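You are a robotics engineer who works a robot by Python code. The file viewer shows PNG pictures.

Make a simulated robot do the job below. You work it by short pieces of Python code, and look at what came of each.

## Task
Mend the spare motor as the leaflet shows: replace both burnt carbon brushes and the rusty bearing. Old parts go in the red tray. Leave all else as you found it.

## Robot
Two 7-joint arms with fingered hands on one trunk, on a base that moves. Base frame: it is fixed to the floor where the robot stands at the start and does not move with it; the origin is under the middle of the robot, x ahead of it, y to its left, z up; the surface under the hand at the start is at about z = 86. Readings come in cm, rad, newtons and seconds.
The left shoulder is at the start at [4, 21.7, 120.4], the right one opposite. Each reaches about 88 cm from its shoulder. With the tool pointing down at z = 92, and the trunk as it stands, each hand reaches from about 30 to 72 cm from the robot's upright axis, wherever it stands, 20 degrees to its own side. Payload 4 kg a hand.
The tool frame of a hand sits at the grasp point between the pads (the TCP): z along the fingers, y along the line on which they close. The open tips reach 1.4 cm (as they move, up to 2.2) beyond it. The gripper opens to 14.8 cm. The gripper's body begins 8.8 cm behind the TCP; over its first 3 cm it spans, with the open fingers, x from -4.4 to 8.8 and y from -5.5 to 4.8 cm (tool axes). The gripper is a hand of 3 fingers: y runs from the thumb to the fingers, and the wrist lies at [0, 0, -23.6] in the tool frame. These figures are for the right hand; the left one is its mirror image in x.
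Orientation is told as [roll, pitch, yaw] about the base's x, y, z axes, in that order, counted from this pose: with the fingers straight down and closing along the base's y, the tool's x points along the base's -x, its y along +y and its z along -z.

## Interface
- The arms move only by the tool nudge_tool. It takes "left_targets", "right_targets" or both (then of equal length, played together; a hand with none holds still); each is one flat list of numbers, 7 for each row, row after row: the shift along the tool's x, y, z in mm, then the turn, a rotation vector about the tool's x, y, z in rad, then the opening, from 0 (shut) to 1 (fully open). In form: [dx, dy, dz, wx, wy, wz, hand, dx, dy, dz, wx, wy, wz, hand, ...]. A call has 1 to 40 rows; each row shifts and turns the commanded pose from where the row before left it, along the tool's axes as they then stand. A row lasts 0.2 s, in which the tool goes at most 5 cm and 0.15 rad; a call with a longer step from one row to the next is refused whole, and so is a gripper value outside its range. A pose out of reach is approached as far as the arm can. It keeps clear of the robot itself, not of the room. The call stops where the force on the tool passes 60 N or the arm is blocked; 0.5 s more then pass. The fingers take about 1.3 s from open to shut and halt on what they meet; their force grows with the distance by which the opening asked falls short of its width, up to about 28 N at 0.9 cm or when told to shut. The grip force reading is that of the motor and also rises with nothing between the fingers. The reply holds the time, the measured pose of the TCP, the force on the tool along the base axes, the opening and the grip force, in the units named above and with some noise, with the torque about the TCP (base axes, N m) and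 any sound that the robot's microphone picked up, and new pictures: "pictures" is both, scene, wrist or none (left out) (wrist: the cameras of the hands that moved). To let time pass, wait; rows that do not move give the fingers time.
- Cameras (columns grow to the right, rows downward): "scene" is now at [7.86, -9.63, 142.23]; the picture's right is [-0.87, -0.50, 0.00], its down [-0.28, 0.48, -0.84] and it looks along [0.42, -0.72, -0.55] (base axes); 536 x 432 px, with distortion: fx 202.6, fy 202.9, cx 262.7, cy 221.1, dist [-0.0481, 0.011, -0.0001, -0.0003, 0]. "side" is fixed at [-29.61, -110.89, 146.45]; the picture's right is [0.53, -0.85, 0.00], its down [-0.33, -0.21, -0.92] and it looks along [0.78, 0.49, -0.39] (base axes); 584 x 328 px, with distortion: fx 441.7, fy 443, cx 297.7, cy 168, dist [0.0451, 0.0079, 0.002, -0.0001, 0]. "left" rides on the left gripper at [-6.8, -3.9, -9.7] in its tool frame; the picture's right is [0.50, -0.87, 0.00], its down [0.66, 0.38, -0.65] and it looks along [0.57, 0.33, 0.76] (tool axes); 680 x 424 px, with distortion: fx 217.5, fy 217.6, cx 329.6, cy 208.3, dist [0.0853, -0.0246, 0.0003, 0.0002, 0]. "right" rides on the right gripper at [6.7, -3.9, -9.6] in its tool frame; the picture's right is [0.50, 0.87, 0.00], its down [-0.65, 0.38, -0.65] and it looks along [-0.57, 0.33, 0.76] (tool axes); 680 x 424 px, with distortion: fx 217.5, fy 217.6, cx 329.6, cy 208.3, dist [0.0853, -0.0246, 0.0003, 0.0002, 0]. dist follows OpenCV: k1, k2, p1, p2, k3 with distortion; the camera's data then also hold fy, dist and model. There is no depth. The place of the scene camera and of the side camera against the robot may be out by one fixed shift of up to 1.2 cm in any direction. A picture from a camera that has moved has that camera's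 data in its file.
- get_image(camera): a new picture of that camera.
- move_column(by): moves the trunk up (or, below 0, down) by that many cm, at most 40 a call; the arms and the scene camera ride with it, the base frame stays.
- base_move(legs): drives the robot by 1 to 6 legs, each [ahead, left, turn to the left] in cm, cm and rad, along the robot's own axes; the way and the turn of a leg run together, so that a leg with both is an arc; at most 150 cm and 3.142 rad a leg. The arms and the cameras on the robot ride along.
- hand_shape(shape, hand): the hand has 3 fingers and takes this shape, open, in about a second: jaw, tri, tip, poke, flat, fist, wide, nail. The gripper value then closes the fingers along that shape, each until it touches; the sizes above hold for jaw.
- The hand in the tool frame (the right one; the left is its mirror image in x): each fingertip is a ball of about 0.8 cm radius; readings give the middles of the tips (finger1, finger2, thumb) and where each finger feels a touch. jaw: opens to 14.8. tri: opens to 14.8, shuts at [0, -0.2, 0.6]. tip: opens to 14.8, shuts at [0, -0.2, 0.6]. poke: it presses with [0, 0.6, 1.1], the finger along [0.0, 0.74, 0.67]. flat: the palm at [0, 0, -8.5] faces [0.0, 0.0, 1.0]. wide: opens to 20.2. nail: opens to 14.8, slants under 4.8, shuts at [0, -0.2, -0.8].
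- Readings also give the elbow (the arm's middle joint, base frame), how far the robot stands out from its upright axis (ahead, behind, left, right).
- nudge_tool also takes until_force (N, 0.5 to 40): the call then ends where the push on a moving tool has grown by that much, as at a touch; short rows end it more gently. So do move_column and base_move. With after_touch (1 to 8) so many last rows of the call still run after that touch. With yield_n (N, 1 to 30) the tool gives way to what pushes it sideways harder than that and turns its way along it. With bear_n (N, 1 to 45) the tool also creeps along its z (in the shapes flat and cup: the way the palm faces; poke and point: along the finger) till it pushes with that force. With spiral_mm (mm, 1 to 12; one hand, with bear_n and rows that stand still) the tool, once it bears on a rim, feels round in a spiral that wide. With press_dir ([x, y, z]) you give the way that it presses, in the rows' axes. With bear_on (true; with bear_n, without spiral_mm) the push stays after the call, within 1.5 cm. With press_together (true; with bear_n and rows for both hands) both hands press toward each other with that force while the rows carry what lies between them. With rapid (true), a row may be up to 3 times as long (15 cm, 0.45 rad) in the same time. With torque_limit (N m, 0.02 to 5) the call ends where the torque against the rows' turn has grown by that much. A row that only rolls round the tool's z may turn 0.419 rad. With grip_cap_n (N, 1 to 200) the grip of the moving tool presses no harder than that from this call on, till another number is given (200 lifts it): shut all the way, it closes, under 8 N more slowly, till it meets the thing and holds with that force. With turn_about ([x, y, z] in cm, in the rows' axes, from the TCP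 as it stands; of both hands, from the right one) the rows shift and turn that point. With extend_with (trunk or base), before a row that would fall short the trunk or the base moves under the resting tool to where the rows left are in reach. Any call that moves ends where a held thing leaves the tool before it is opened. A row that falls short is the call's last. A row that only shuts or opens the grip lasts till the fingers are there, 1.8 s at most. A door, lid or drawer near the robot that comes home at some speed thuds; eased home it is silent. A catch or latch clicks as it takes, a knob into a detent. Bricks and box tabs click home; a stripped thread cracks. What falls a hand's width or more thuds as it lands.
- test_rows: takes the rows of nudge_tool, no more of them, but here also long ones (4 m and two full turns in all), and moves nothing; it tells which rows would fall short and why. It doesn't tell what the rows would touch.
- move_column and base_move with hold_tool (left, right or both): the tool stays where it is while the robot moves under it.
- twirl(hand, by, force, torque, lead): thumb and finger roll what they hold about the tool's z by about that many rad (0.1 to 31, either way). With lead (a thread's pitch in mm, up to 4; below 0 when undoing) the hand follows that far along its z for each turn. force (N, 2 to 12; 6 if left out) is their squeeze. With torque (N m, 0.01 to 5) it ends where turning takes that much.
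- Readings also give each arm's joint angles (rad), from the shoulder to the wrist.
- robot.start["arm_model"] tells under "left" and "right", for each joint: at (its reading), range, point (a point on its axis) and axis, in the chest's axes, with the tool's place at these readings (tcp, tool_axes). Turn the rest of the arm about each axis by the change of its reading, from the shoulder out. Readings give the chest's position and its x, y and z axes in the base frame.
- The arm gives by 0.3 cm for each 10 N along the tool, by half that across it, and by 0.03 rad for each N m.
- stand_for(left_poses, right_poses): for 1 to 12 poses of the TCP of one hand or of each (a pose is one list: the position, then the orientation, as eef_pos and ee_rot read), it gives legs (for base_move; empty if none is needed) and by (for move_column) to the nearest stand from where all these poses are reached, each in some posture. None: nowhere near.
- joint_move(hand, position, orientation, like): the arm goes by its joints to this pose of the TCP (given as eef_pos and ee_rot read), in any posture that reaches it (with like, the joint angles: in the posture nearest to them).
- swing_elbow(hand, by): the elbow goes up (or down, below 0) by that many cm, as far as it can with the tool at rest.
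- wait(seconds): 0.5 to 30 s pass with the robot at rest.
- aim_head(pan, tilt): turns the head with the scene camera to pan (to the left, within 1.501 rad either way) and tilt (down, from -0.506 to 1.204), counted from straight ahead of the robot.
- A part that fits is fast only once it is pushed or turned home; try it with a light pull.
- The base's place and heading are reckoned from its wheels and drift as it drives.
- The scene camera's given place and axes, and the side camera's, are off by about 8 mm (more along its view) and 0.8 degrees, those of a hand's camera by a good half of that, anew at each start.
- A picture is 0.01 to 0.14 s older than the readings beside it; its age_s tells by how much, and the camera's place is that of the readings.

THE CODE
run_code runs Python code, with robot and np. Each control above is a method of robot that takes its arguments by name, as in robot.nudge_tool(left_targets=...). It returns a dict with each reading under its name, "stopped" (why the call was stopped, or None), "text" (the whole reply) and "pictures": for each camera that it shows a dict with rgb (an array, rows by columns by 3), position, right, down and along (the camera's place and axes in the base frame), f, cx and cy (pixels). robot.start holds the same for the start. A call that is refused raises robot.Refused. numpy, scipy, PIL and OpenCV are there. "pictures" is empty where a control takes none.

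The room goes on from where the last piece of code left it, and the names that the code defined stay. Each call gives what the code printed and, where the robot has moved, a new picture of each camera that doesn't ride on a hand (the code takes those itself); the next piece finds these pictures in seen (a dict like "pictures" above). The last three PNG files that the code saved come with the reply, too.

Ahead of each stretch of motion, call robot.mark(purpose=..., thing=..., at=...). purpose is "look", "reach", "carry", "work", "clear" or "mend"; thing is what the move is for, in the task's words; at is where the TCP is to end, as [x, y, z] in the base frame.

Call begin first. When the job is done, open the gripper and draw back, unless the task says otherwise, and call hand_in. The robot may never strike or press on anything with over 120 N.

Request:
begin()

```text
The code runs in /workdir/runs/start0.
time_s: 0.0
left_eef_pos: [45.24, -2.25, 126.02]
left_ee_rot: [0.0, 0.001, 0.0]
left_contact_force: [0.5, 0.4, -0.2]
left_moment: [0.01, 0.05, -0.01]
left_gripper_width: 14.77
left_grasp_force: 0.1
left_shape: jaw
left_fingertips: [[-7.08, 4.18, 0.64], [7.08, 4.18, 0.6], [0.04, -8.19, 0.61]]
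left_joint angles: [2.222, 0.105, -1.614, 1.276, -1.74, 2.215, -1.136]
left_elbow: [33.15, 22.64, 142.59]
right_eef_pos: [30.97, -42.11, 125.43]
right_ee_rot: [0.0, 0.001, -0.001]
right_contact_force: [0.4, -0.2, 0.1]
right_moment: [-0.02, 0.0, 0.02]
right_gripper_width: 14.8
right_grasp_force: 0.0
right_shape: jaw
right_fingertips: [[7.1, 4.09, 0.63], [-7.14, 4.07, 0.6], [-0.05, -8.2, 0.7]]
right_joint angles: [0.051, 2.133, 0.424, 1.848, -1.702, 2.265, 1.227]
right_elbow: [5.83, -52.2, 141.0]
trunk travel left (down, up): [-37.5, 13.1]
robot x, y, heading: [0.07, -0.15, -0.005]
stands out: [54.7, 27.6, 28.7, 60.1]
chest position: [0.21, -0.17, 120.28]
chest axes: [[1.0, 0.0, -0.0034], [0.0, 1.0, 0.002], [0.0034, -0.002, 1.0]]
head pan, tilt: [-1.049, 0.578]
at 0 s; pictures: scene, side
```

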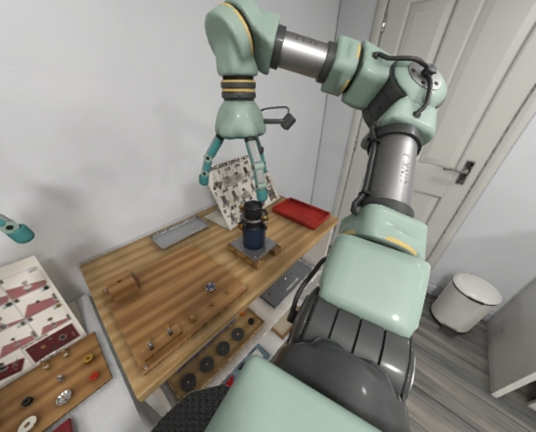

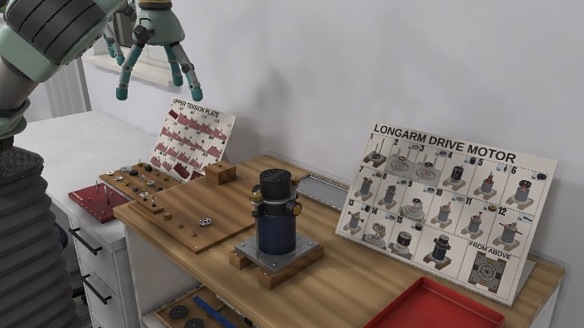

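```python
from PIL import Image
import json
print(robot.start.keys())
print(robot.start['arm_model'])
def save(p,name,scale=2,box=None):
    im=Image.fromarray(p['rgb'])
    if box: im=im.crop(box)
    im=im.resize((int(im.width*scale),int(im.height*scale)),Image.LANCZOS)
    im.save(name)
P=robot.start['pictures']
print({k:{kk:vv for kk,vv in v.items() if kk!='rgb'} for k,v in P.items()})
save(P['side'],'a.png',6,(330,110,570,310))
r=robot.get_image(camera='right'); print(r.keys()); save(r['pictures']['right'],'b.png',2)
l=robot.get_image(camera='left'); save(l['pictures']['left'],'c.png',2)
print({k:v for k,v in r['pictures']['right'].items() if k!='rgb'})
```

```text
dict_keys(['stopped', 'text', 'time_s', 'left_eef_pos', 'left_ee_rot', 'left_contact_force', 'left_moment', 'left_gripper_width', 'left_grasp_force', 'left_shape', 'left_fingertips', 'left_joint angles', 'left_elbow', 'right_eef_pos', 'right_ee_rot', 'right_contact_force', 'right_moment', 'right_gripper_width', 'right_grasp_force', 'right_shape', 'right_fingertips', 'right_joint angles', 'right_elbow', 'trunk travel left (down, up)', 'robot x, y, heading', 'stands out', 'chest position', 'chest axes', 'head pan, tilt', 'pictures', 'arm_model'])
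{'left': {'at': [2.22146, 0.10489, -1.61513, 1.27514, -1.74009, 2.21535, -1.13673], 'range': [[-1.15192, 2.96706], [-0.40143, 2.56563], [-2.56563, 2.56563], [0.03491, 2.51327], [-2.86234, 2.86234], [-2.86234, 2.86234], [-3.00197, 3.00197]], 'point': [[3.59, 14.88, 0.07], [3.59, 21.89, 0.05], [12.24, 23.05, 6.68], [32.75, 22.77, 22.23], [37.9, 15.77, 25.77], [44.23, -1.6, 29.65], [44.26, -1.61, 24.15]], 'axis': [[0.0, -1.0, 0.002], [-0.6084, 0.0016, 0.7936], [-0.7893, -0.1059, -0.6048], [0.6041, 0.0425, -0.7958], [-0.3351, 0.9195, -0.2053], [0.3614, 0.7872, 0.4996], [-0.0058, 0.0033, 1.0]], 'slides': [False, False, False, False, False, False, False], 'tcp': [44.37, -1.67, 6.08], 'tool_axes': [[-1.0, 0.0001, -0.0058], [0.0002, 1.0, -0.0033], [0.0058, -0.0033, -1.0]]}, 'right': {'at': [0.05044, 2.13332, 0.42359, 1.84813, -1.701, 2.26526, 1.22609], 'range': [[-1.15192, 2.96706], [-0.40143, 2.56563], [-2.56563, 2.56563], [0.03491, 2.51327], [-2.86234, 2.86234], [-2.86234, 2.86234], [-3.00197, 3.00197]], 'point': [[3.59, -14.41, 0.12], [3.59, -21.42, 0.14], [3.28, -30.68, 5.99], [5.22, -51.61, 20.84], [13.57, -49.94, 24.79], [29.91, -41.57, 29.22], [29.95, -41.59, 23.72]], 'axis': [[0.0, -1.0, 0.002], [-0.9985, -0.0001, -0.0538], [-0.0287, -0.8448, 0.5343], [-0.4519, 0.4877, 0.7469], [0.8654, 0.4429, 0.2344], [0.2978, 0.8126, -0.501], [0.0074, -0.0037, -1.0]], 'slides': [False, False, False, False, False, False, False], 'tcp': [30.09, -41.66, 5.65], 'tool_axes': [[-1.0, 0.0019, -0.0074], [0.0019, 1.0, -0.0037], [0.0074, -0.0037, -1.0]]}}
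{'scene': {'position': array([  7.86,  -9.63, 142.23]), 'right': array([-0.8668, -0.4986,  0.002 ]), 'down': array([-0.2754,  0.4754, -0.8355]), 'along': array([ 0.4157, -0.7248, -0.5494]), 'f': 202.6, 'cx': 262.7, 'cy': 221.1, 'fy': 202.9, 'dist': array([-0.0481,  0.011 , -0.0001, -0.0003,  0.    ]), 'model': 'radial', 'age_s': 0.032}, 'right': {'position': array([ 24.16, -46.02, 135.29]), 'right': array([-0.4974,  0.8676, -0.0012]), 'down': array([0.6557, 0.3769, 0.6543]), 'along': array([ 0.5681,  0.3246, -0.7562]), 'f': 217.5, 'cx': 329.6, 'cy': 208.3, 'fy': 217.6, 'dist': array([ 0.0853, -0.0246,  0.0003,  0.0002,  0.    ]), 'model': 'radial', 'age_s': 0.025}, 'left': {'position': array([ 52.01,  -6.18, 135.64]), 'right': array([-4.999e-01, -8.661e-01,  4.000e-04]), 'down': array([-0.654 ,  0.3779,  0.6553]), 'along': array([-0.5677,  0.3273, -0.7554]), 'f': 217.5, 'cx': 329.6, 'cy': 208.3, 'fy': 217.6, 'dist': array([ 0.0853, -0.0246,  0.0003,  0.0002,  0.    ]), 'model': 'radial', 'age_s': 0.045}, 'side': {'position': array([ -29.61, -110.89,  146.45]), 'right': array([ 0.5287, -0.8488,  0.    ]), 'down': array([-0.3341, -0.2081, -0.9193]), 'along': array([ 0.7803,  0.486 , -0.3936]), 'f': 441.7, 'cx': 297.7, 'cy': 168.0, 'fy': 443.0, 'dist': array([ 0.0451,  0.0079,  0.002 , -0.0001,  0.    ]), 'model': 'radial', 'age_s': 0.052}}
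dict_keys(['stopped', 'text', 'taken', 'pictures'])
{'position': array([ 24.16, -46.02, 135.29]), 'right': array([-0.4974,  0.8676, -0.0012]), 'down': array([0.6557, 0.3769, 0.6543]), 'along': array([ 0.5681,  0.3246, -0.7562]), 'f': 217.5, 'cx': 329.6, 'cy': 208.3, 'fy': 217.6, 'dist': array([ 0.0853, -0.0246,  0.0003,  0.0002,  0.    ]), 'model': 'radial', 'age_s': 0.025}
at 0 s; pictures: a.png, b.png, c.png
```

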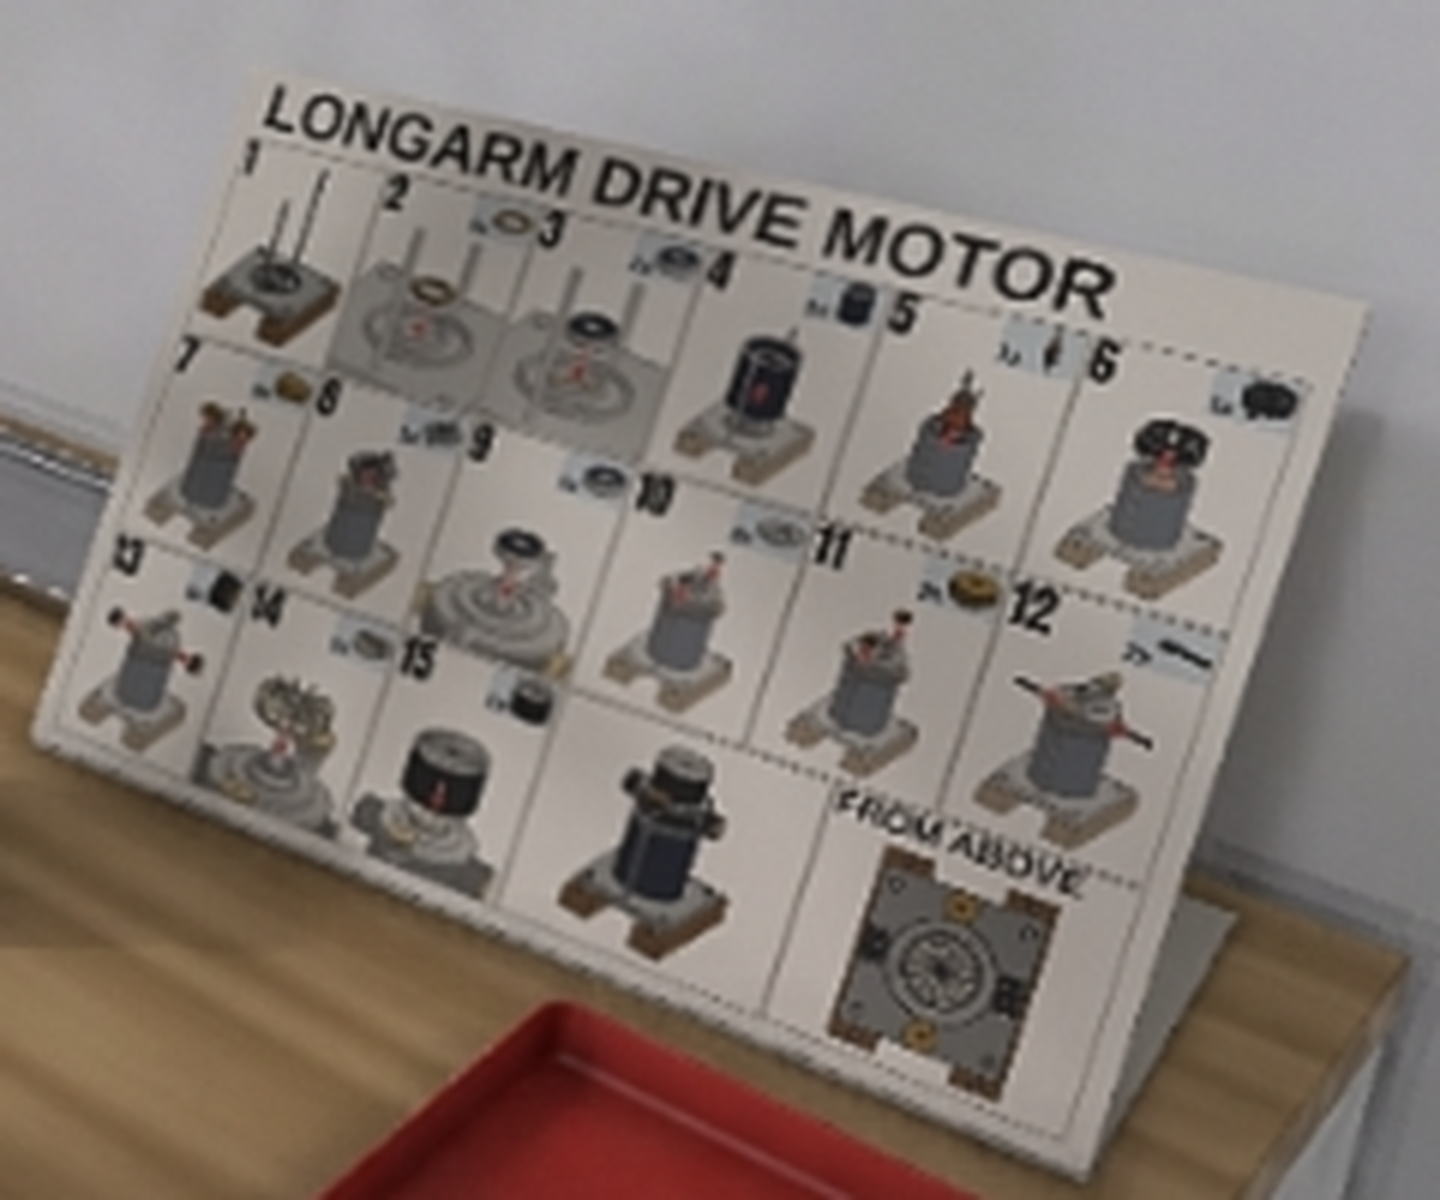

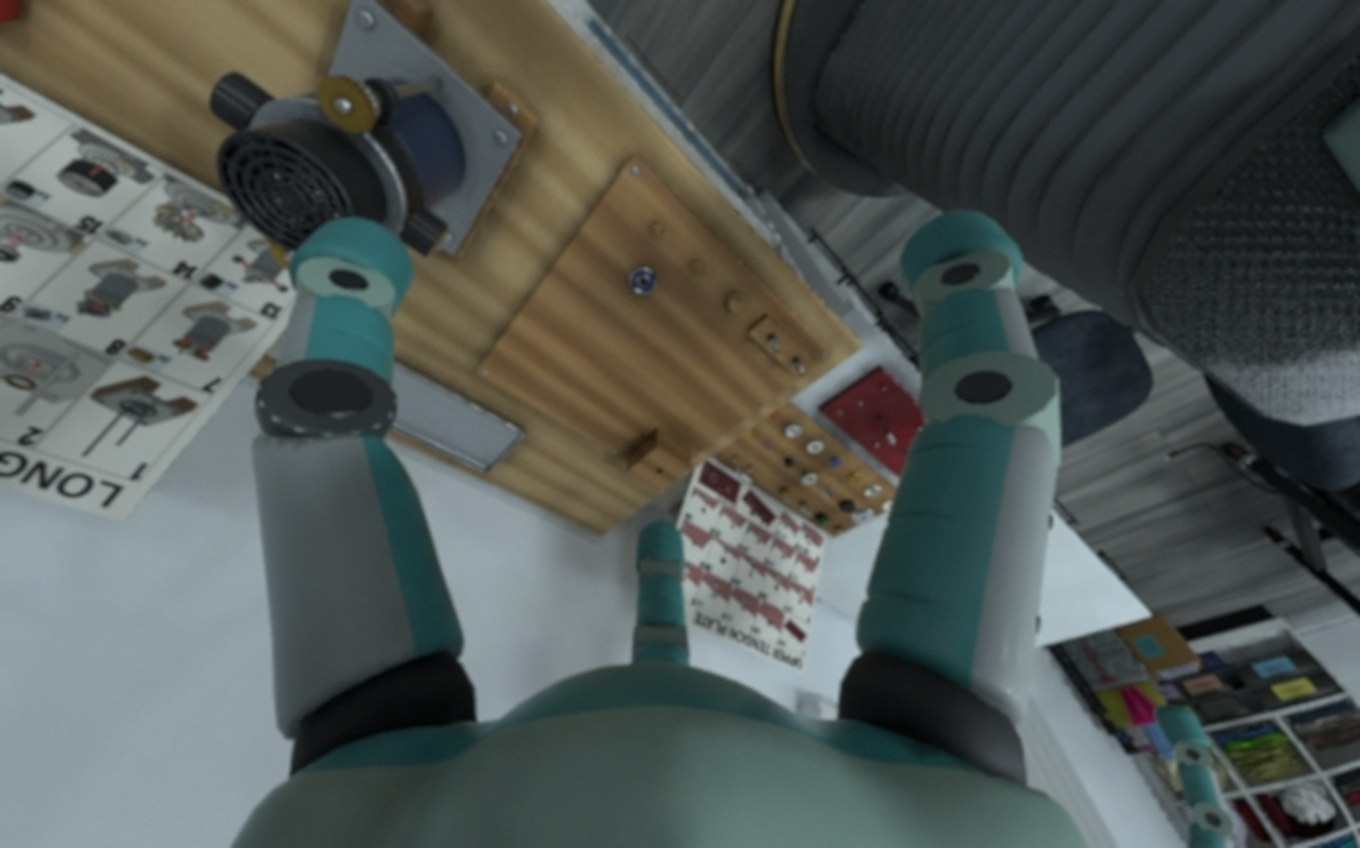

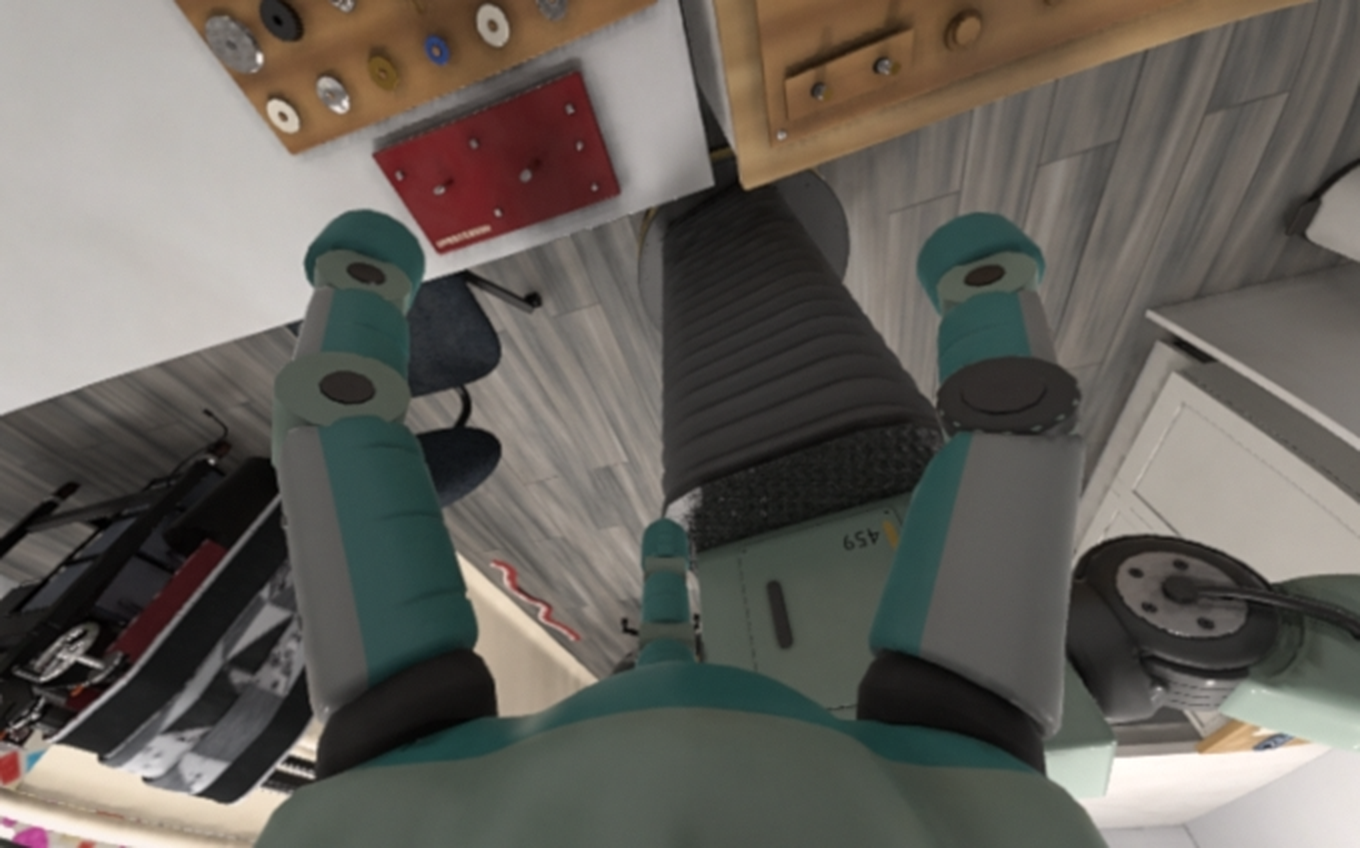

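```python
import cv2
def grab(cam,n=8):
    ims=[];
    for i in range(n):
        p=robot.get_image(camera=cam)['pictures'][cam]; ims.append(p['rgb'].astype(np.float32))
    p=dict(p); p['rgbf']=np.mean(ims,0); p['rgb']=np.clip(p['rgbf']+.5,0,255).astype(np.uint8); p['std']=np.std(ims,0).mean()
    return p
S0=grab('side',12); C0=grab('scene',12); R0=grab('right',8); L0=grab('left',8)
print(S0['std'],C0['std'],R0['std'])
def sv(p,name,box=None,scale=4,sharp=0,gamma=1):
    a=p['rgbf'] if 'rgbf' in p else p['rgb'].astype(np.float32)
    if box: a=a[box[1]:box[3],box[0]:box[2]]
    a=cv2.resize(a,None,fx=scale,fy=scale,interpolation=cv2.INTER_CUBIC)
    if sharp: a=a+sharp*(a-cv2.GaussianBlur(a,(0,0),scale*0.9))
    a=255*(np.clip(a,0,255)/255)**gamma
    Image.fromarray(np.clip(a,0,255).astype(np.uint8)).save(name)
sv(S0,'a.png',(220,155,340,295),9,0.8,0.7)
sv(S0,'b.png',(90,140,260,260),8,0.8,0.8)
sv(C0,'c.png',(70,140,340,400),5,0.8,0.8)
```

```text
0.7170454 0.7496549 4.1022806
at 0 s; pictures: a.png, b.png, c.png
```

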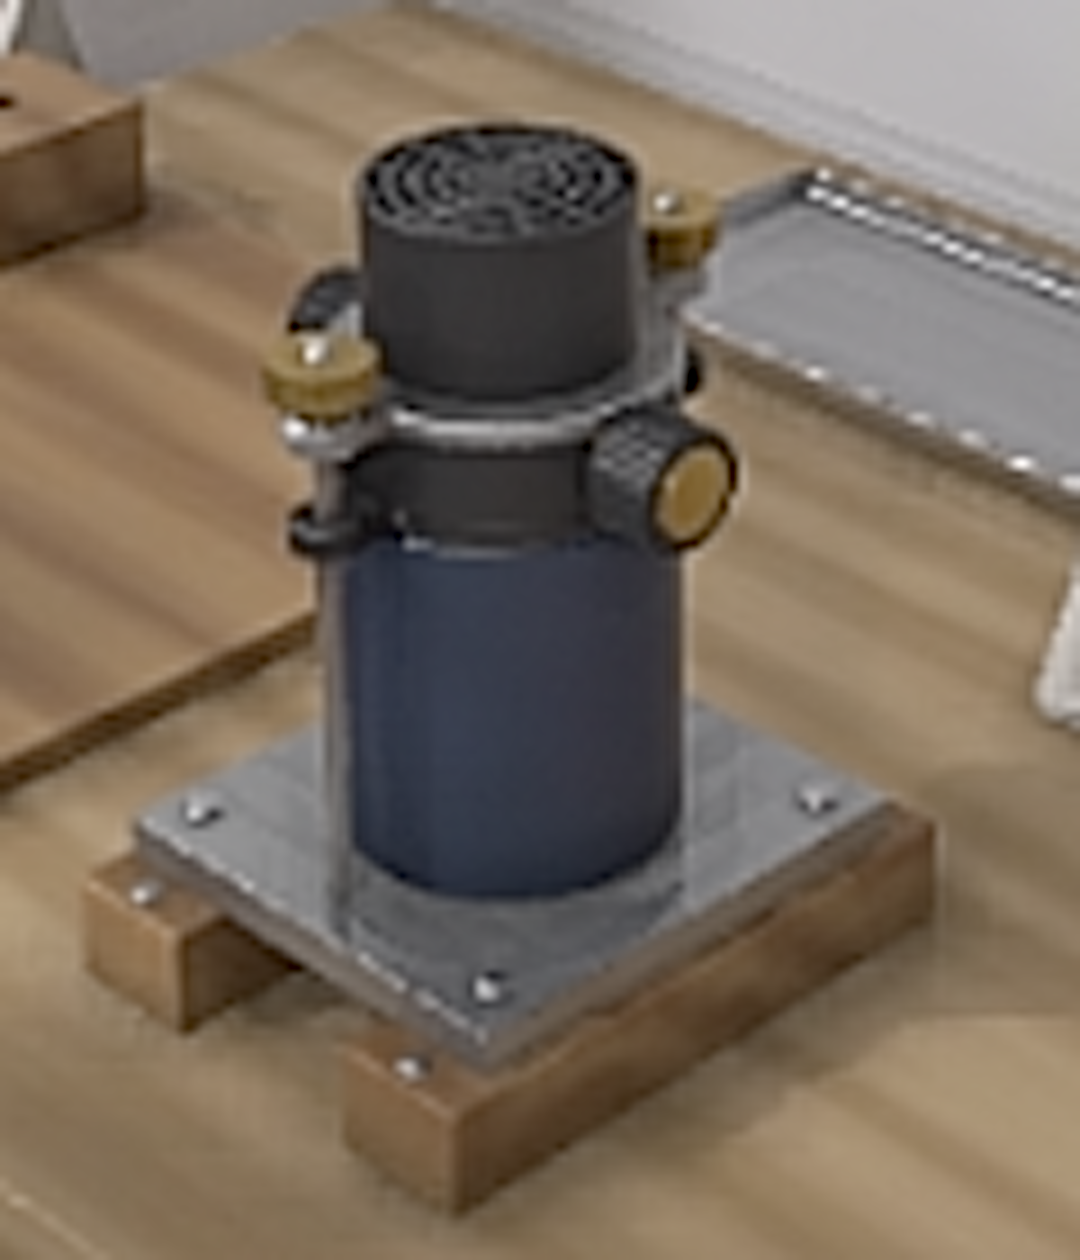

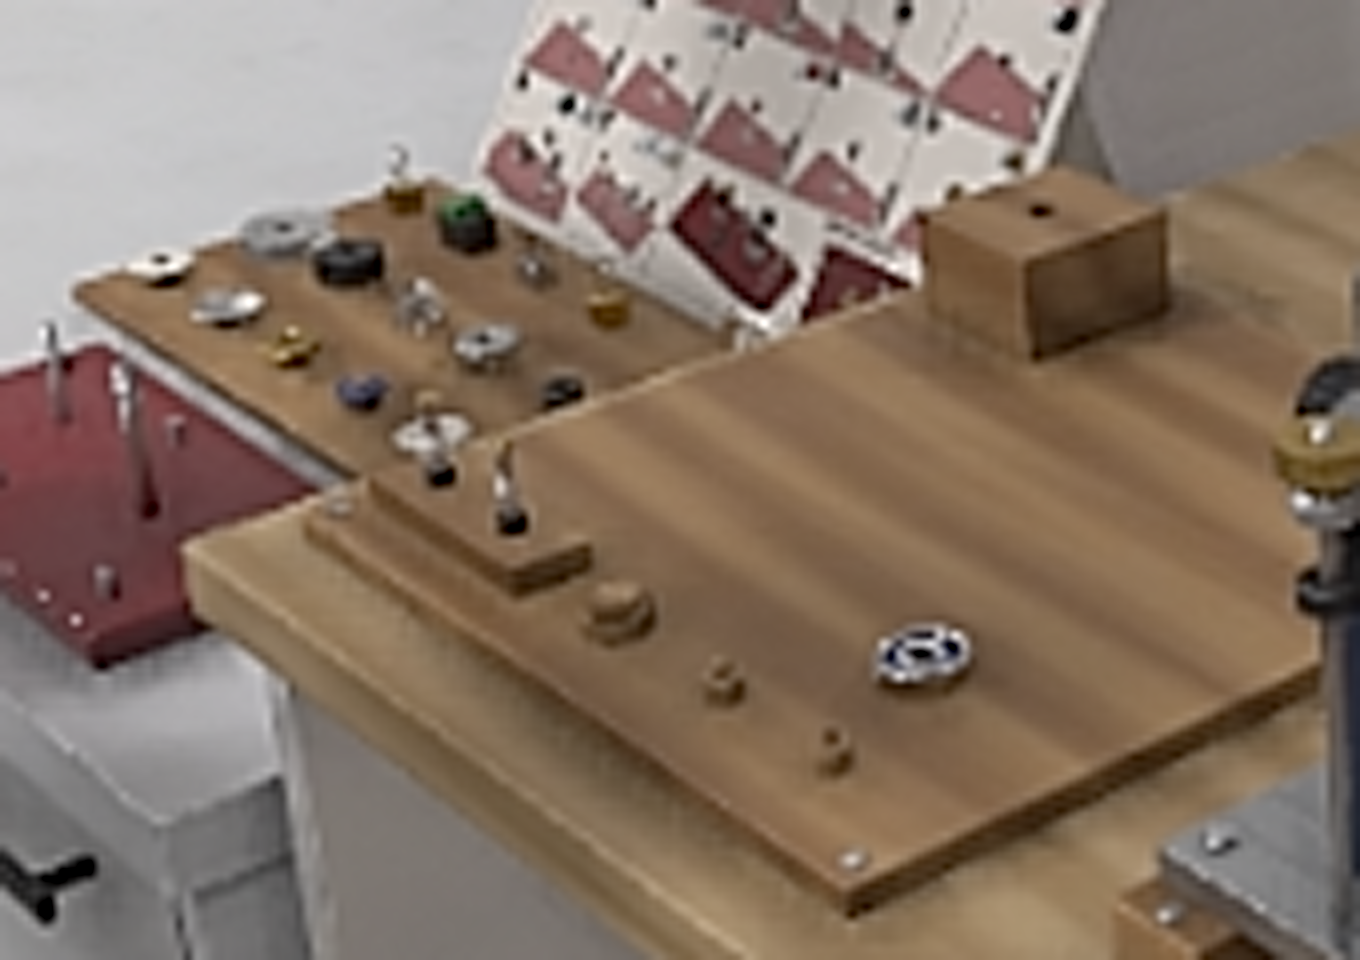

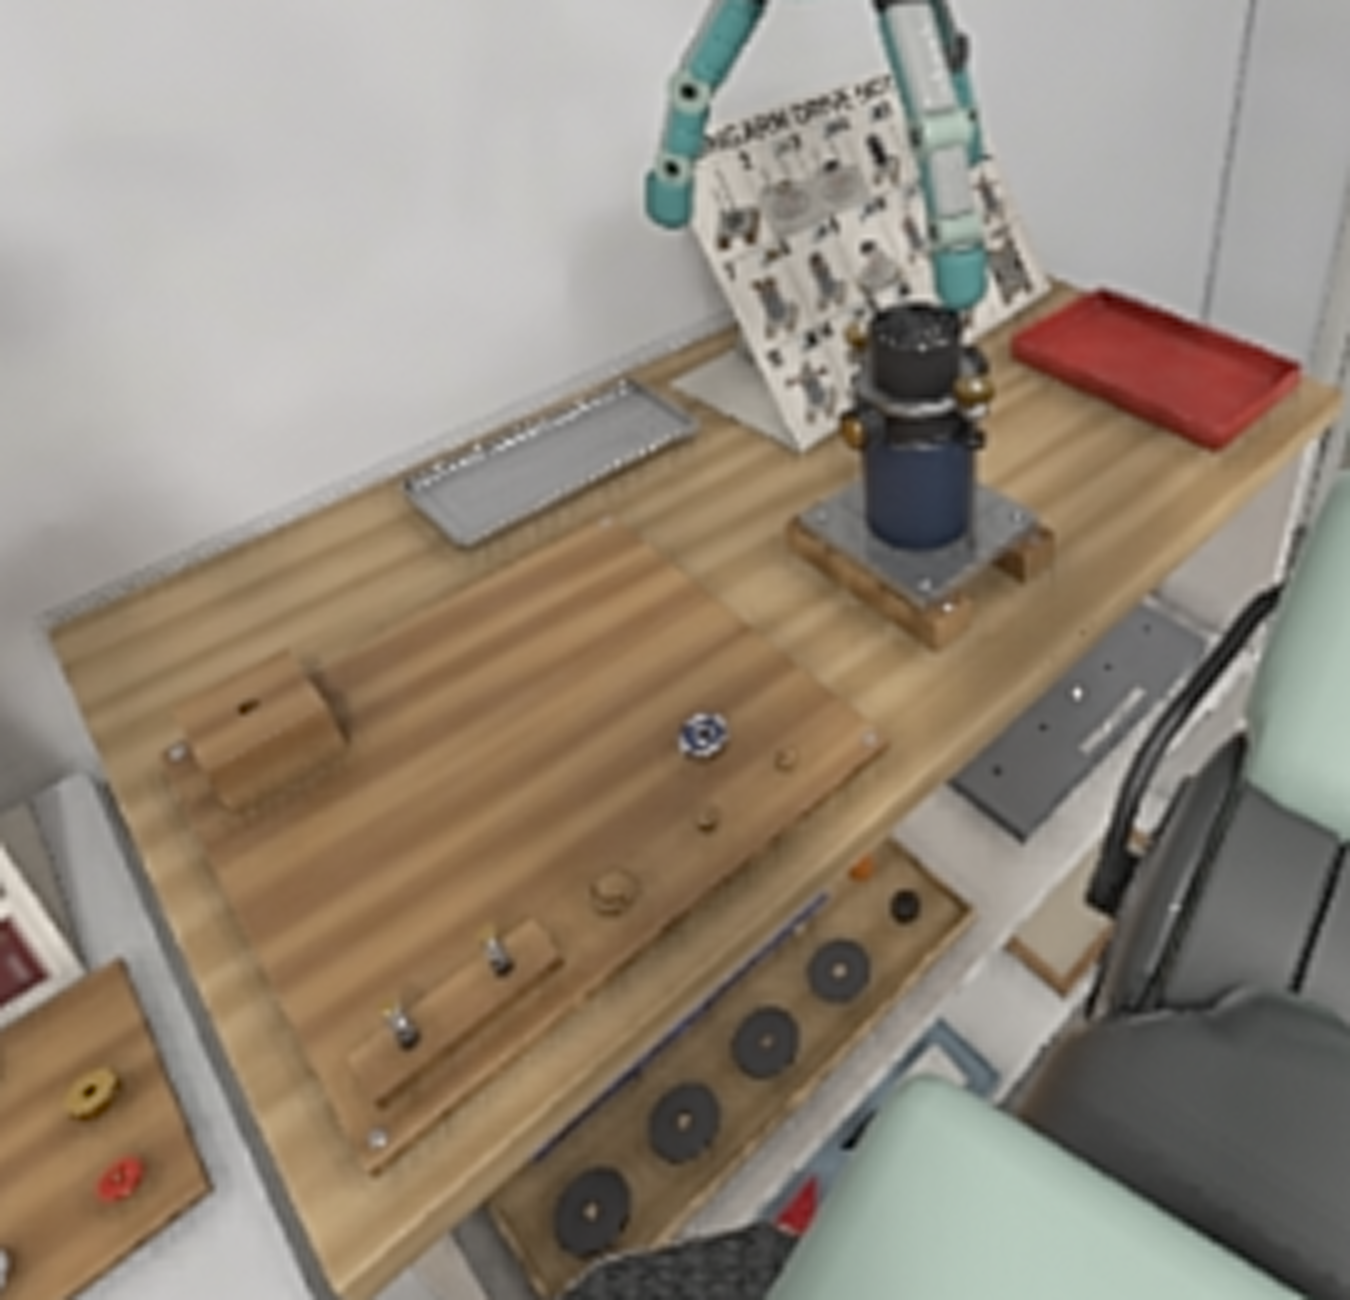

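```python
src=np.float32([[330+252/6,110+66/6],[330+1372/6,110+302/6],[330+1088/6,110+1178/6],[330+28/6,110+742/6]])
W,H=1700,1200
M=cv2.getPerspectiveTransform(src-0.5,np.float32([[0,0],[W,0],[W,H],[0,H]]))
a=cv2.warpPerspective(S0['rgbf'],M,(W,H),flags=cv2.INTER_LANCZOS4)
a=a+1.0*(a-cv2.GaussianBlur(a,(0,0),7))
a=np.clip(a*1.35,0,255).astype(np.uint8)
Image.fromarray(a).save('a.png')
sv(R0,'b.png',(0,0,280,270),5,1.0,0.7)
sv(L0,'c.png',(340,0,560,110),7,1.0,0.8)
```

```text
at 0 s; pictures: a.png, b.png, c.png
```

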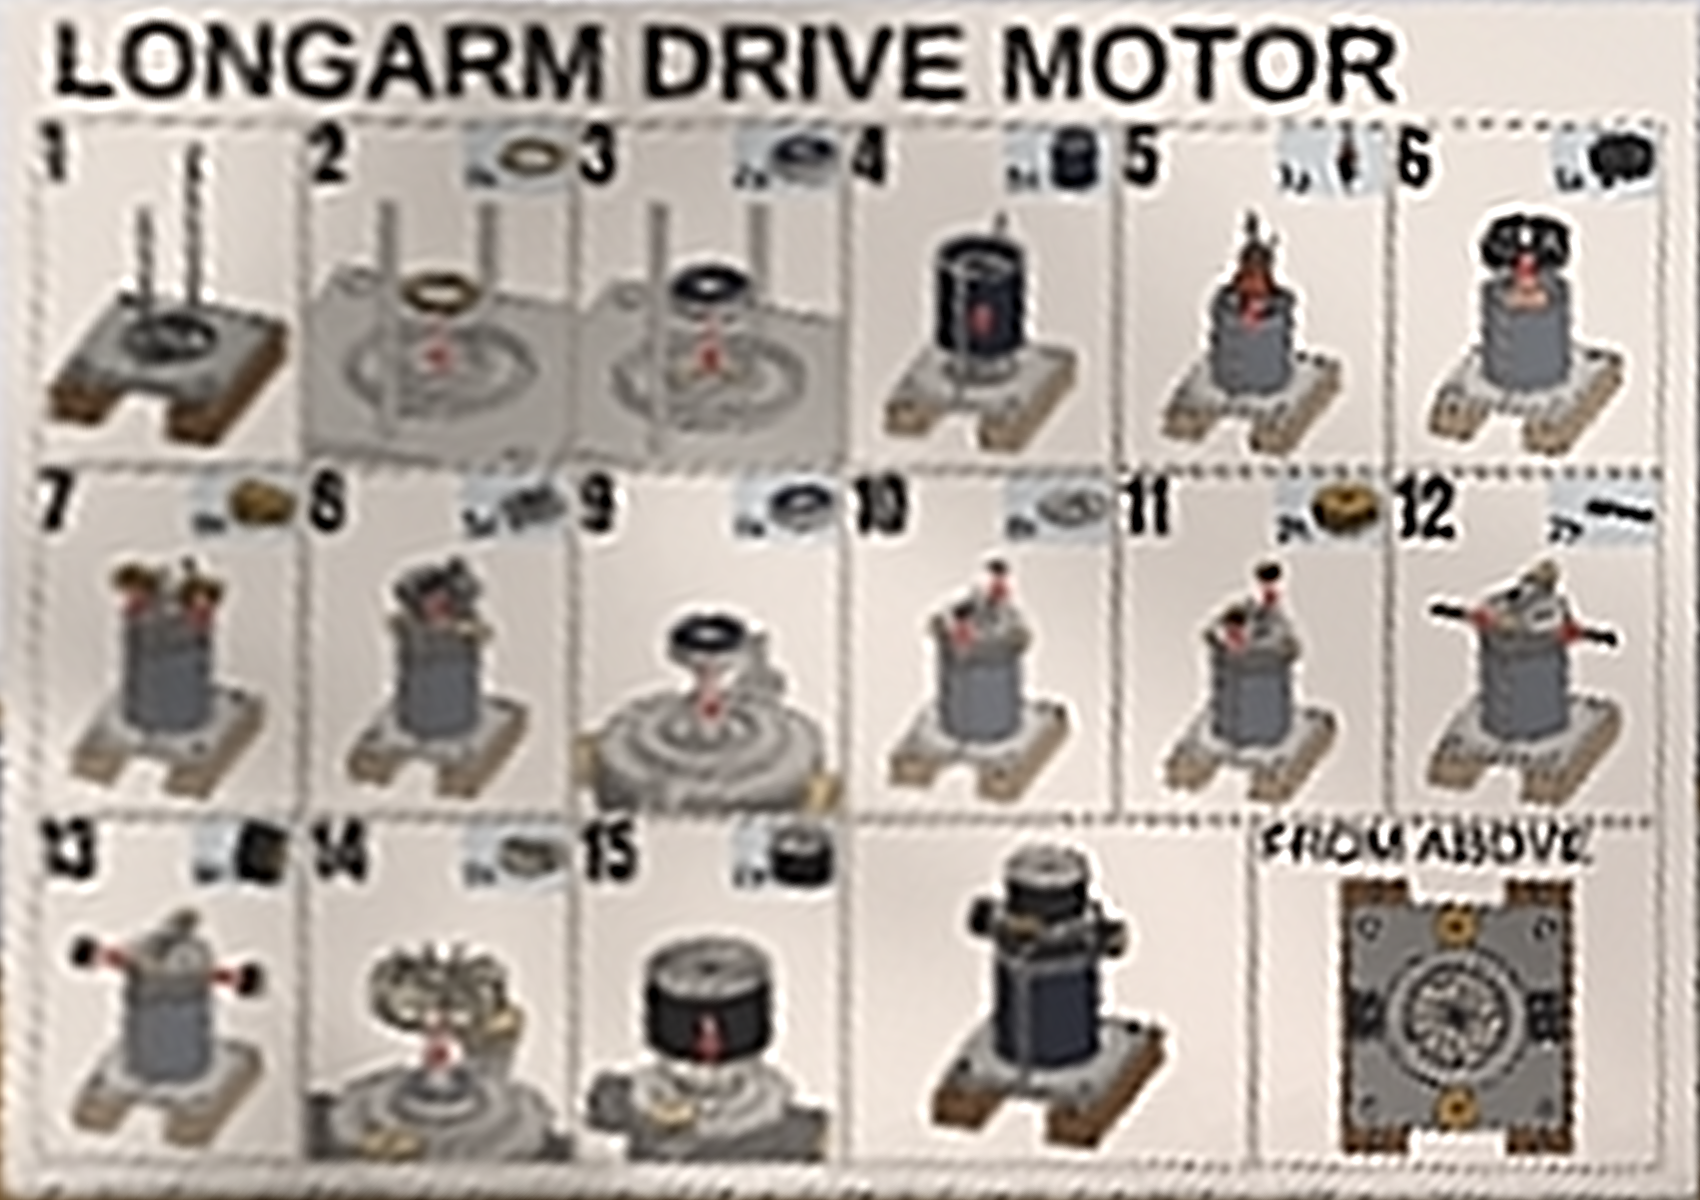

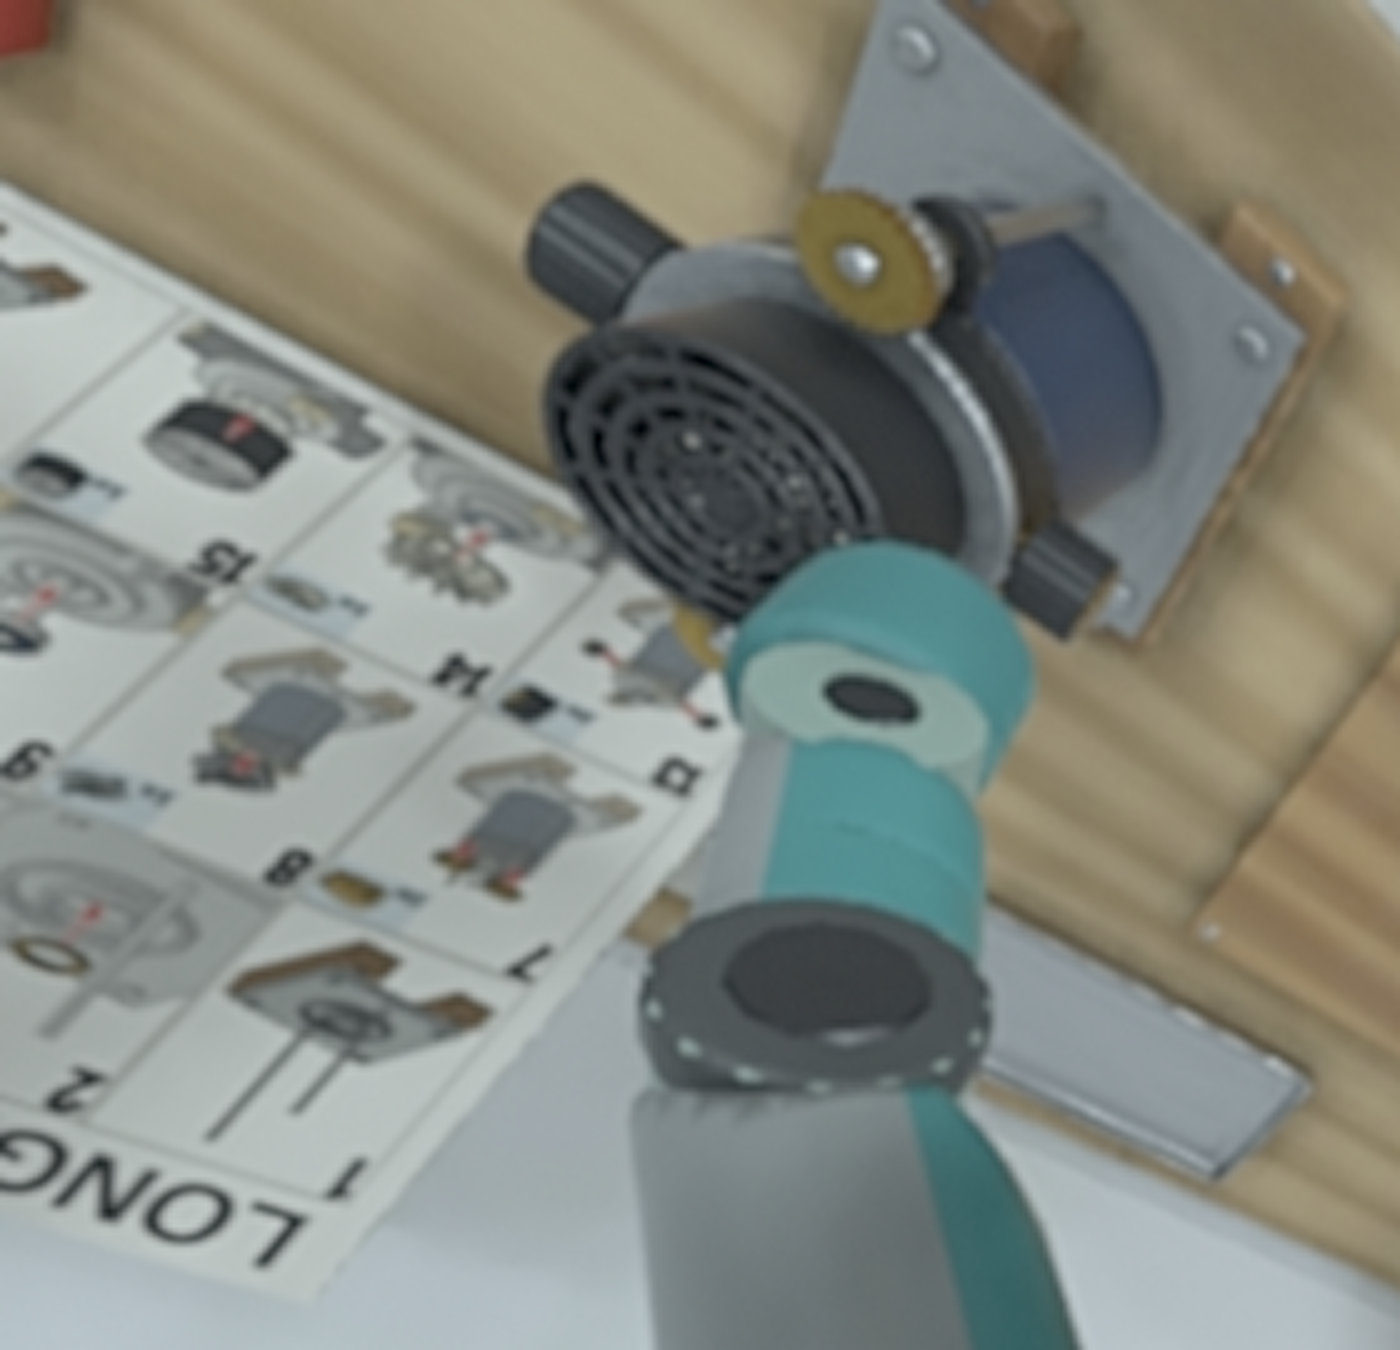

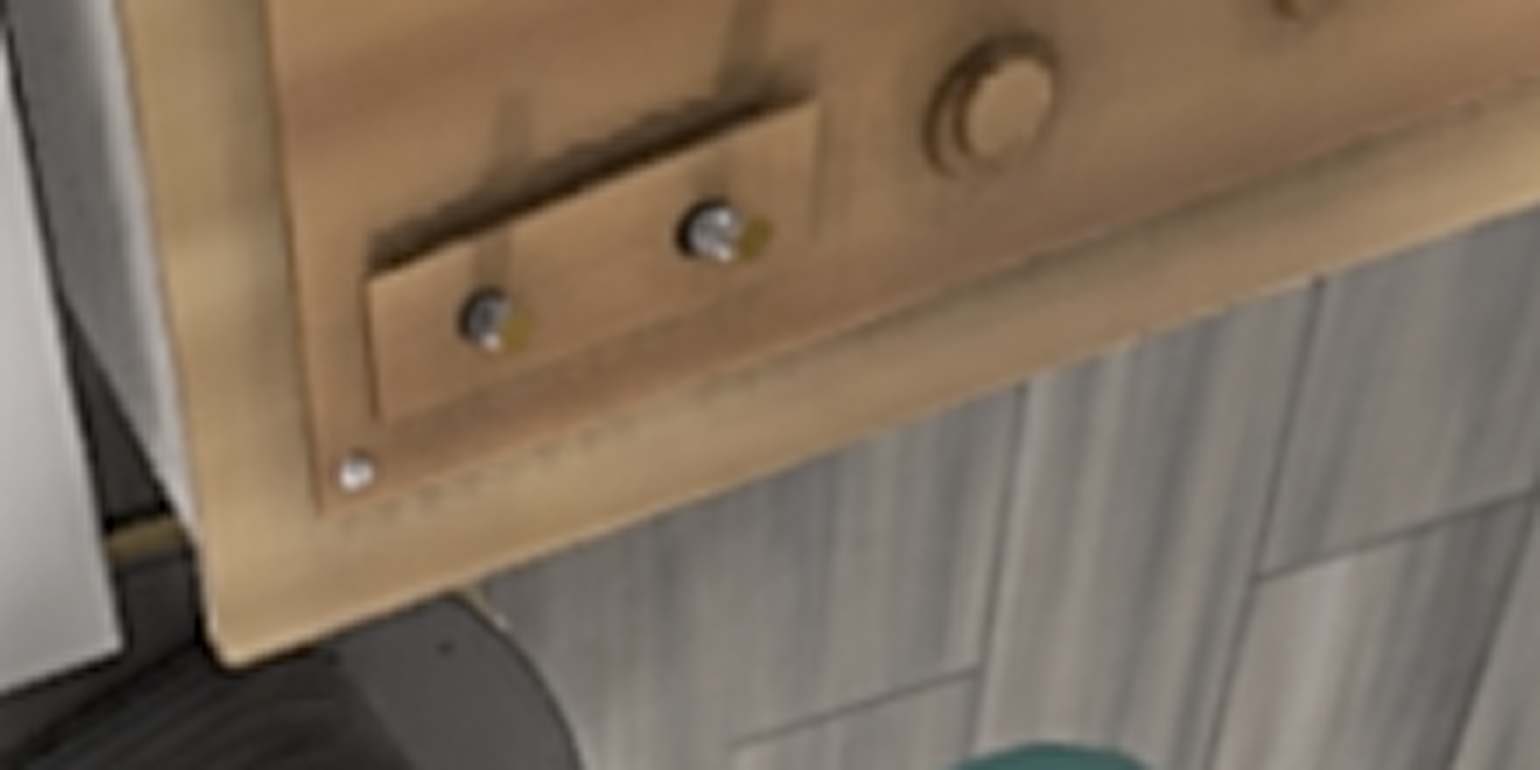

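```python
from scipy.spatial.transform import Rotation as Rot
from scipy.optimize import least_squares
np.set_printoptions(precision=2,suppress=True,linewidth=160)
def Kd(p): return np.array([[p['f'],0,p['cx']],[0,p.get('fy',p['f']),p['cy']],[0,0,1.]]),np.array(p['dist'],float)
def camR(p):
    R=np.array([p['right'],p['down'],p['along']],float).T
    u,s,vt=np.linalg.svd(R); return u@vt
def ray(p,uv):
    K,d=Kd(p)
    x=cv2.undistortPointsIter(np.array([[uv]],np.float64),K,d,None,None,(3,100,1e-9))[0,0]
    v=camR(p)@np.array([x[0],x[1],1]); return np.array(p['position'],float),v/np.linalg.norm(v)
def proj(p,X):
    X=np.atleast_2d(np.array(X,float)); K,d=Kd(p)
    c=(X-p['position'])@camR(p)
    return cv2.projectPoints(c.reshape(-1,1,3),np.zeros(3),np.zeros(3),K,d)[0].reshape(-1,2)
def onz(p,uv,z):
    o,v=ray(p,uv); return o+v*(z-o[2])/v[2]
def tri(*obs):
    A=np.zeros((3,3));b=np.zeros(3)
    for p,uv in obs:
        o,v=ray(p,uv); M=np.eye(3)-np.outer(v,v); A+=M;b+=M@o
    X=np.linalg.solve(A,b)
    return X,[np.round(proj(p,X)[0]-uv,1) for p,uv in obs]
def px(box,s,u,v): return np.array([box[0]+(u+.5)/s-.5,box[1]+(v+.5)/s-.5])
sa=lambda u,v:(S0,px((220,155),9,u,v))
sb=lambda u,v:(S0,px((90,140),8,u,v))
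sc=lambda u,v:(C0,px((70,140),5,u,v))
rb=lambda u,v:(R0,px((0,0),5,u,v))
r2=lambda u,v:(R0,px((0,0),2,u,v))
lc=lambda u,v:(L0,px((340,0),7,u,v))
OBS={
'cover top':[sa(500,180),sc(916,326),rb(728,503)],
'rod near top':[sa(317,350),sc(975,385),rb(857,262)],
'plate screw FL':[sa(200,810),sc(925,584),rb(1252,343)],
'plate screw FR':[sa(487,988),sc(1018,516),rb(914,46)],
'plate screw BL':[sc(821,517),rb(1122,596)],
'foot screw L':[sa(146,891),sc(947,607),rb(1284,271)],
'board screw FR':[sb(853,860),sc(869,739),r2(634,171)],
'board screw FL':[sb(340,508),sc(377,1139),lc(355,471)],
'board screw BR':[sc(605,523),rb(1212,932)],
'new bearing':[sb(922,652),sc(703,734),r2(642,280)],
'block hole':[sb(1041,210),sc(248,707),r2(660,470)],
'brush1 top':[sb(429,400),sc(388,1005),lc(515,330)],
'brush2 top':[sb(503,452),sc(486,934),lc(752,238)],
'big peg':[sb(619,596),sc(612,888),lc(1008,107)],
}
for k,o in OBS.items(): print(k,*tri(*o))
for nm,uv in dict(tblFL=(338,1298),tblBL=(50,628),tblFR=(1340,390),trayA=(1014,350),trayB=(1103,293),trayC=(1299,370),trayD=(1216,440),stA=(405,490),stB=(465,545),stC=(697,430),stD=(628,380),lfBL=(800,450),lfBR=(1050,283)).items():
    print(nm,onz(*sc(*uv),86))
```

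```text
cover top [ 41.29 -60.8  108.07] [array([-0.9, -1.1]), array([-0.4,  1.8]), array([-7.5, -1.3])]
rod near top [ 35.78 -59.57 105.7 ] [array([-0.3, -1.6]), array([-0. ,  1.8]), array([-5.4, -1.6])]
plate screw FL [ 36.91 -54.6   91.14] [array([ 0.6, -2.2]), array([0.1, 1.8]), array([-2.3, -1.6])]
plate screw FR [ 34.8  -64.96  90.91] [array([ 0.9, -2.3]), array([0. , 1.6]), array([-2.9, -2.8])]
plate screw BL [ 46.69 -55.72  93.23] [array([0.4, 0.2]), array([0., 1.])]
foot screw L [ 34.86 -54.46  89.89] [array([ 0.7, -2.3]), array([0.5, 2. ]), array([-2.4, -1. ])]
board screw FR [ 34.   -43.32  88.23] [array([ 1.6, -2.1]), array([0.8, 1.7]), array([-0.4, -0.5])]
board screw FL [ 40.52 -12.4   88.5 ] [array([ 0.6, -1.7]), array([0.5, 3.7]), array([ 1.8, -3.1])]
board screw BR [ 63.12 -49.12  90.22] [array([1. , 0.7]), array([-0.3,  1.9])]
new bearing [ 42.79 -37.79  89.16] [array([ 0.9, -1.6]), array([1.2, 1.7]), array([-0.6,  0.8])]
block hole [ 65.52 -22.8   92.97] [array([-0.4, -0.8]), array([1.6, 2.2]), array([-1.5,  1.8])]
brush1 top [ 42.26 -15.79  92.91] [array([ 0.6, -1.9]), array([0.4, 4.2]), array([ 3. , -4.2])]
brush2 top [ 41.2  -20.57  92.66] [array([ 0.5, -2. ]), array([0.8, 4.1]), array([ 3.6, -5.1])]
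big peg [ 39.82 -26.8   89.38] [array([-0.2, -1.4]), array([0.6, 3. ]), array([ 4.2, -5.7])]
tblFL [38.76 -8.19 86.  ]
tblBL [ 96.44 -21.12  86.  ]
tblFR [  18.16 -106.33   86.  ]
trayA [ 51.52 -96.52  86.  ]
trayB [  48.54 -114.29   86.  ]
trayC [  22.95 -108.2    86.  ]
trayD [ 26.59 -91.    86.  ]
stA [ 87.67 -46.47  86.  ]
stB [ 76.45 -44.32  86.  ]
stC [ 71.16 -67.16  86.  ]
stD [ 83.93 -70.5   86.  ]
lfBL [ 60.35 -69.56  86.  ]
lfBR [  55.34 -113.48   86.  ]
at 0 s; pictures: none, as the robot has not moved
```

```python
R0m=np.diag([-1.,1,-1])
def Rof(rpy): return Rot.from_euler('xyz',rpy).as_matrix()@R0m
def rpyof(R): return Rot.from_matrix(R@R0m).as_euler('xyz')
AM=robot.start['arm_model']
def fk(h,q,full=False):
    m=AM[h]; R=np.eye(3); t=np.zeros(3); pts=[];axs=[]
    for i in range(7):
        a=np.array(m['axis'][i]);a=a/np.linalg.norm(a); p=np.array(m['point'][i])
        pts.append(R@p+t); axs.append(R@a)
        Ri=Rot.from_rotvec(a*(q[i]-m['at'][i])).as_matrix()
        t=R@(p-Ri@p)+t; R=R@Ri
    P=R@np.array(m['tcp'])+t; RR=R@np.array(m['tool_axes']).T
    return (P,RR,np.array(pts),np.array(axs)) if full else (P,RR)
print(fk('right',robot.start['right_joint angles']))
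st=robot.start
for h in ('left','right'):
    print(h,st[h+'_eef_pos'],[np.array(st[h+'_eef_pos'])+Rof(st[h+'_ee_rot'])@np.array(t) for t in st[h+'_fingertips']])
for nm,uv in dict(bin=(455,330),desk=(492,398),doorbot=(428,297)).items(): print(nm,onz(C0,uv,0))
sv(S0,'a.png',(90,20,220,110),9,0.5,0.8)
sv(C0,'b.png',(180,120,300,220),10,0.5,0.8)
sv(R0,'c.png',(0,0,680,424),2,0.8,0.8)
```

```text
(array([ 30.11, -41.68,   5.67]), array([[-1.  ,  0.  ,  0.01],
       [ 0.  ,  1.  , -0.  ],
       [-0.01, -0.  , -1.  ]]))
left [45.24, -2.25, 126.02] [array([ 52.32,   1.93, 125.37]), array([ 38.16,   1.93, 125.43]), array([ 45.2 , -10.44, 125.41])]
right [30.97, -42.11, 125.43] [array([ 23.87, -38.01, 124.81]), array([ 38.11, -38.05, 124.82]), array([ 31.01, -50.31, 124.73])]
bin [ -76.15 -142.95    0.  ]
desk [ -86.65 -105.04    0.  ]
doorbot [ -61.23 -166.65    0.  ]
at 0 s; pictures: a.png, b.png, c.png
```

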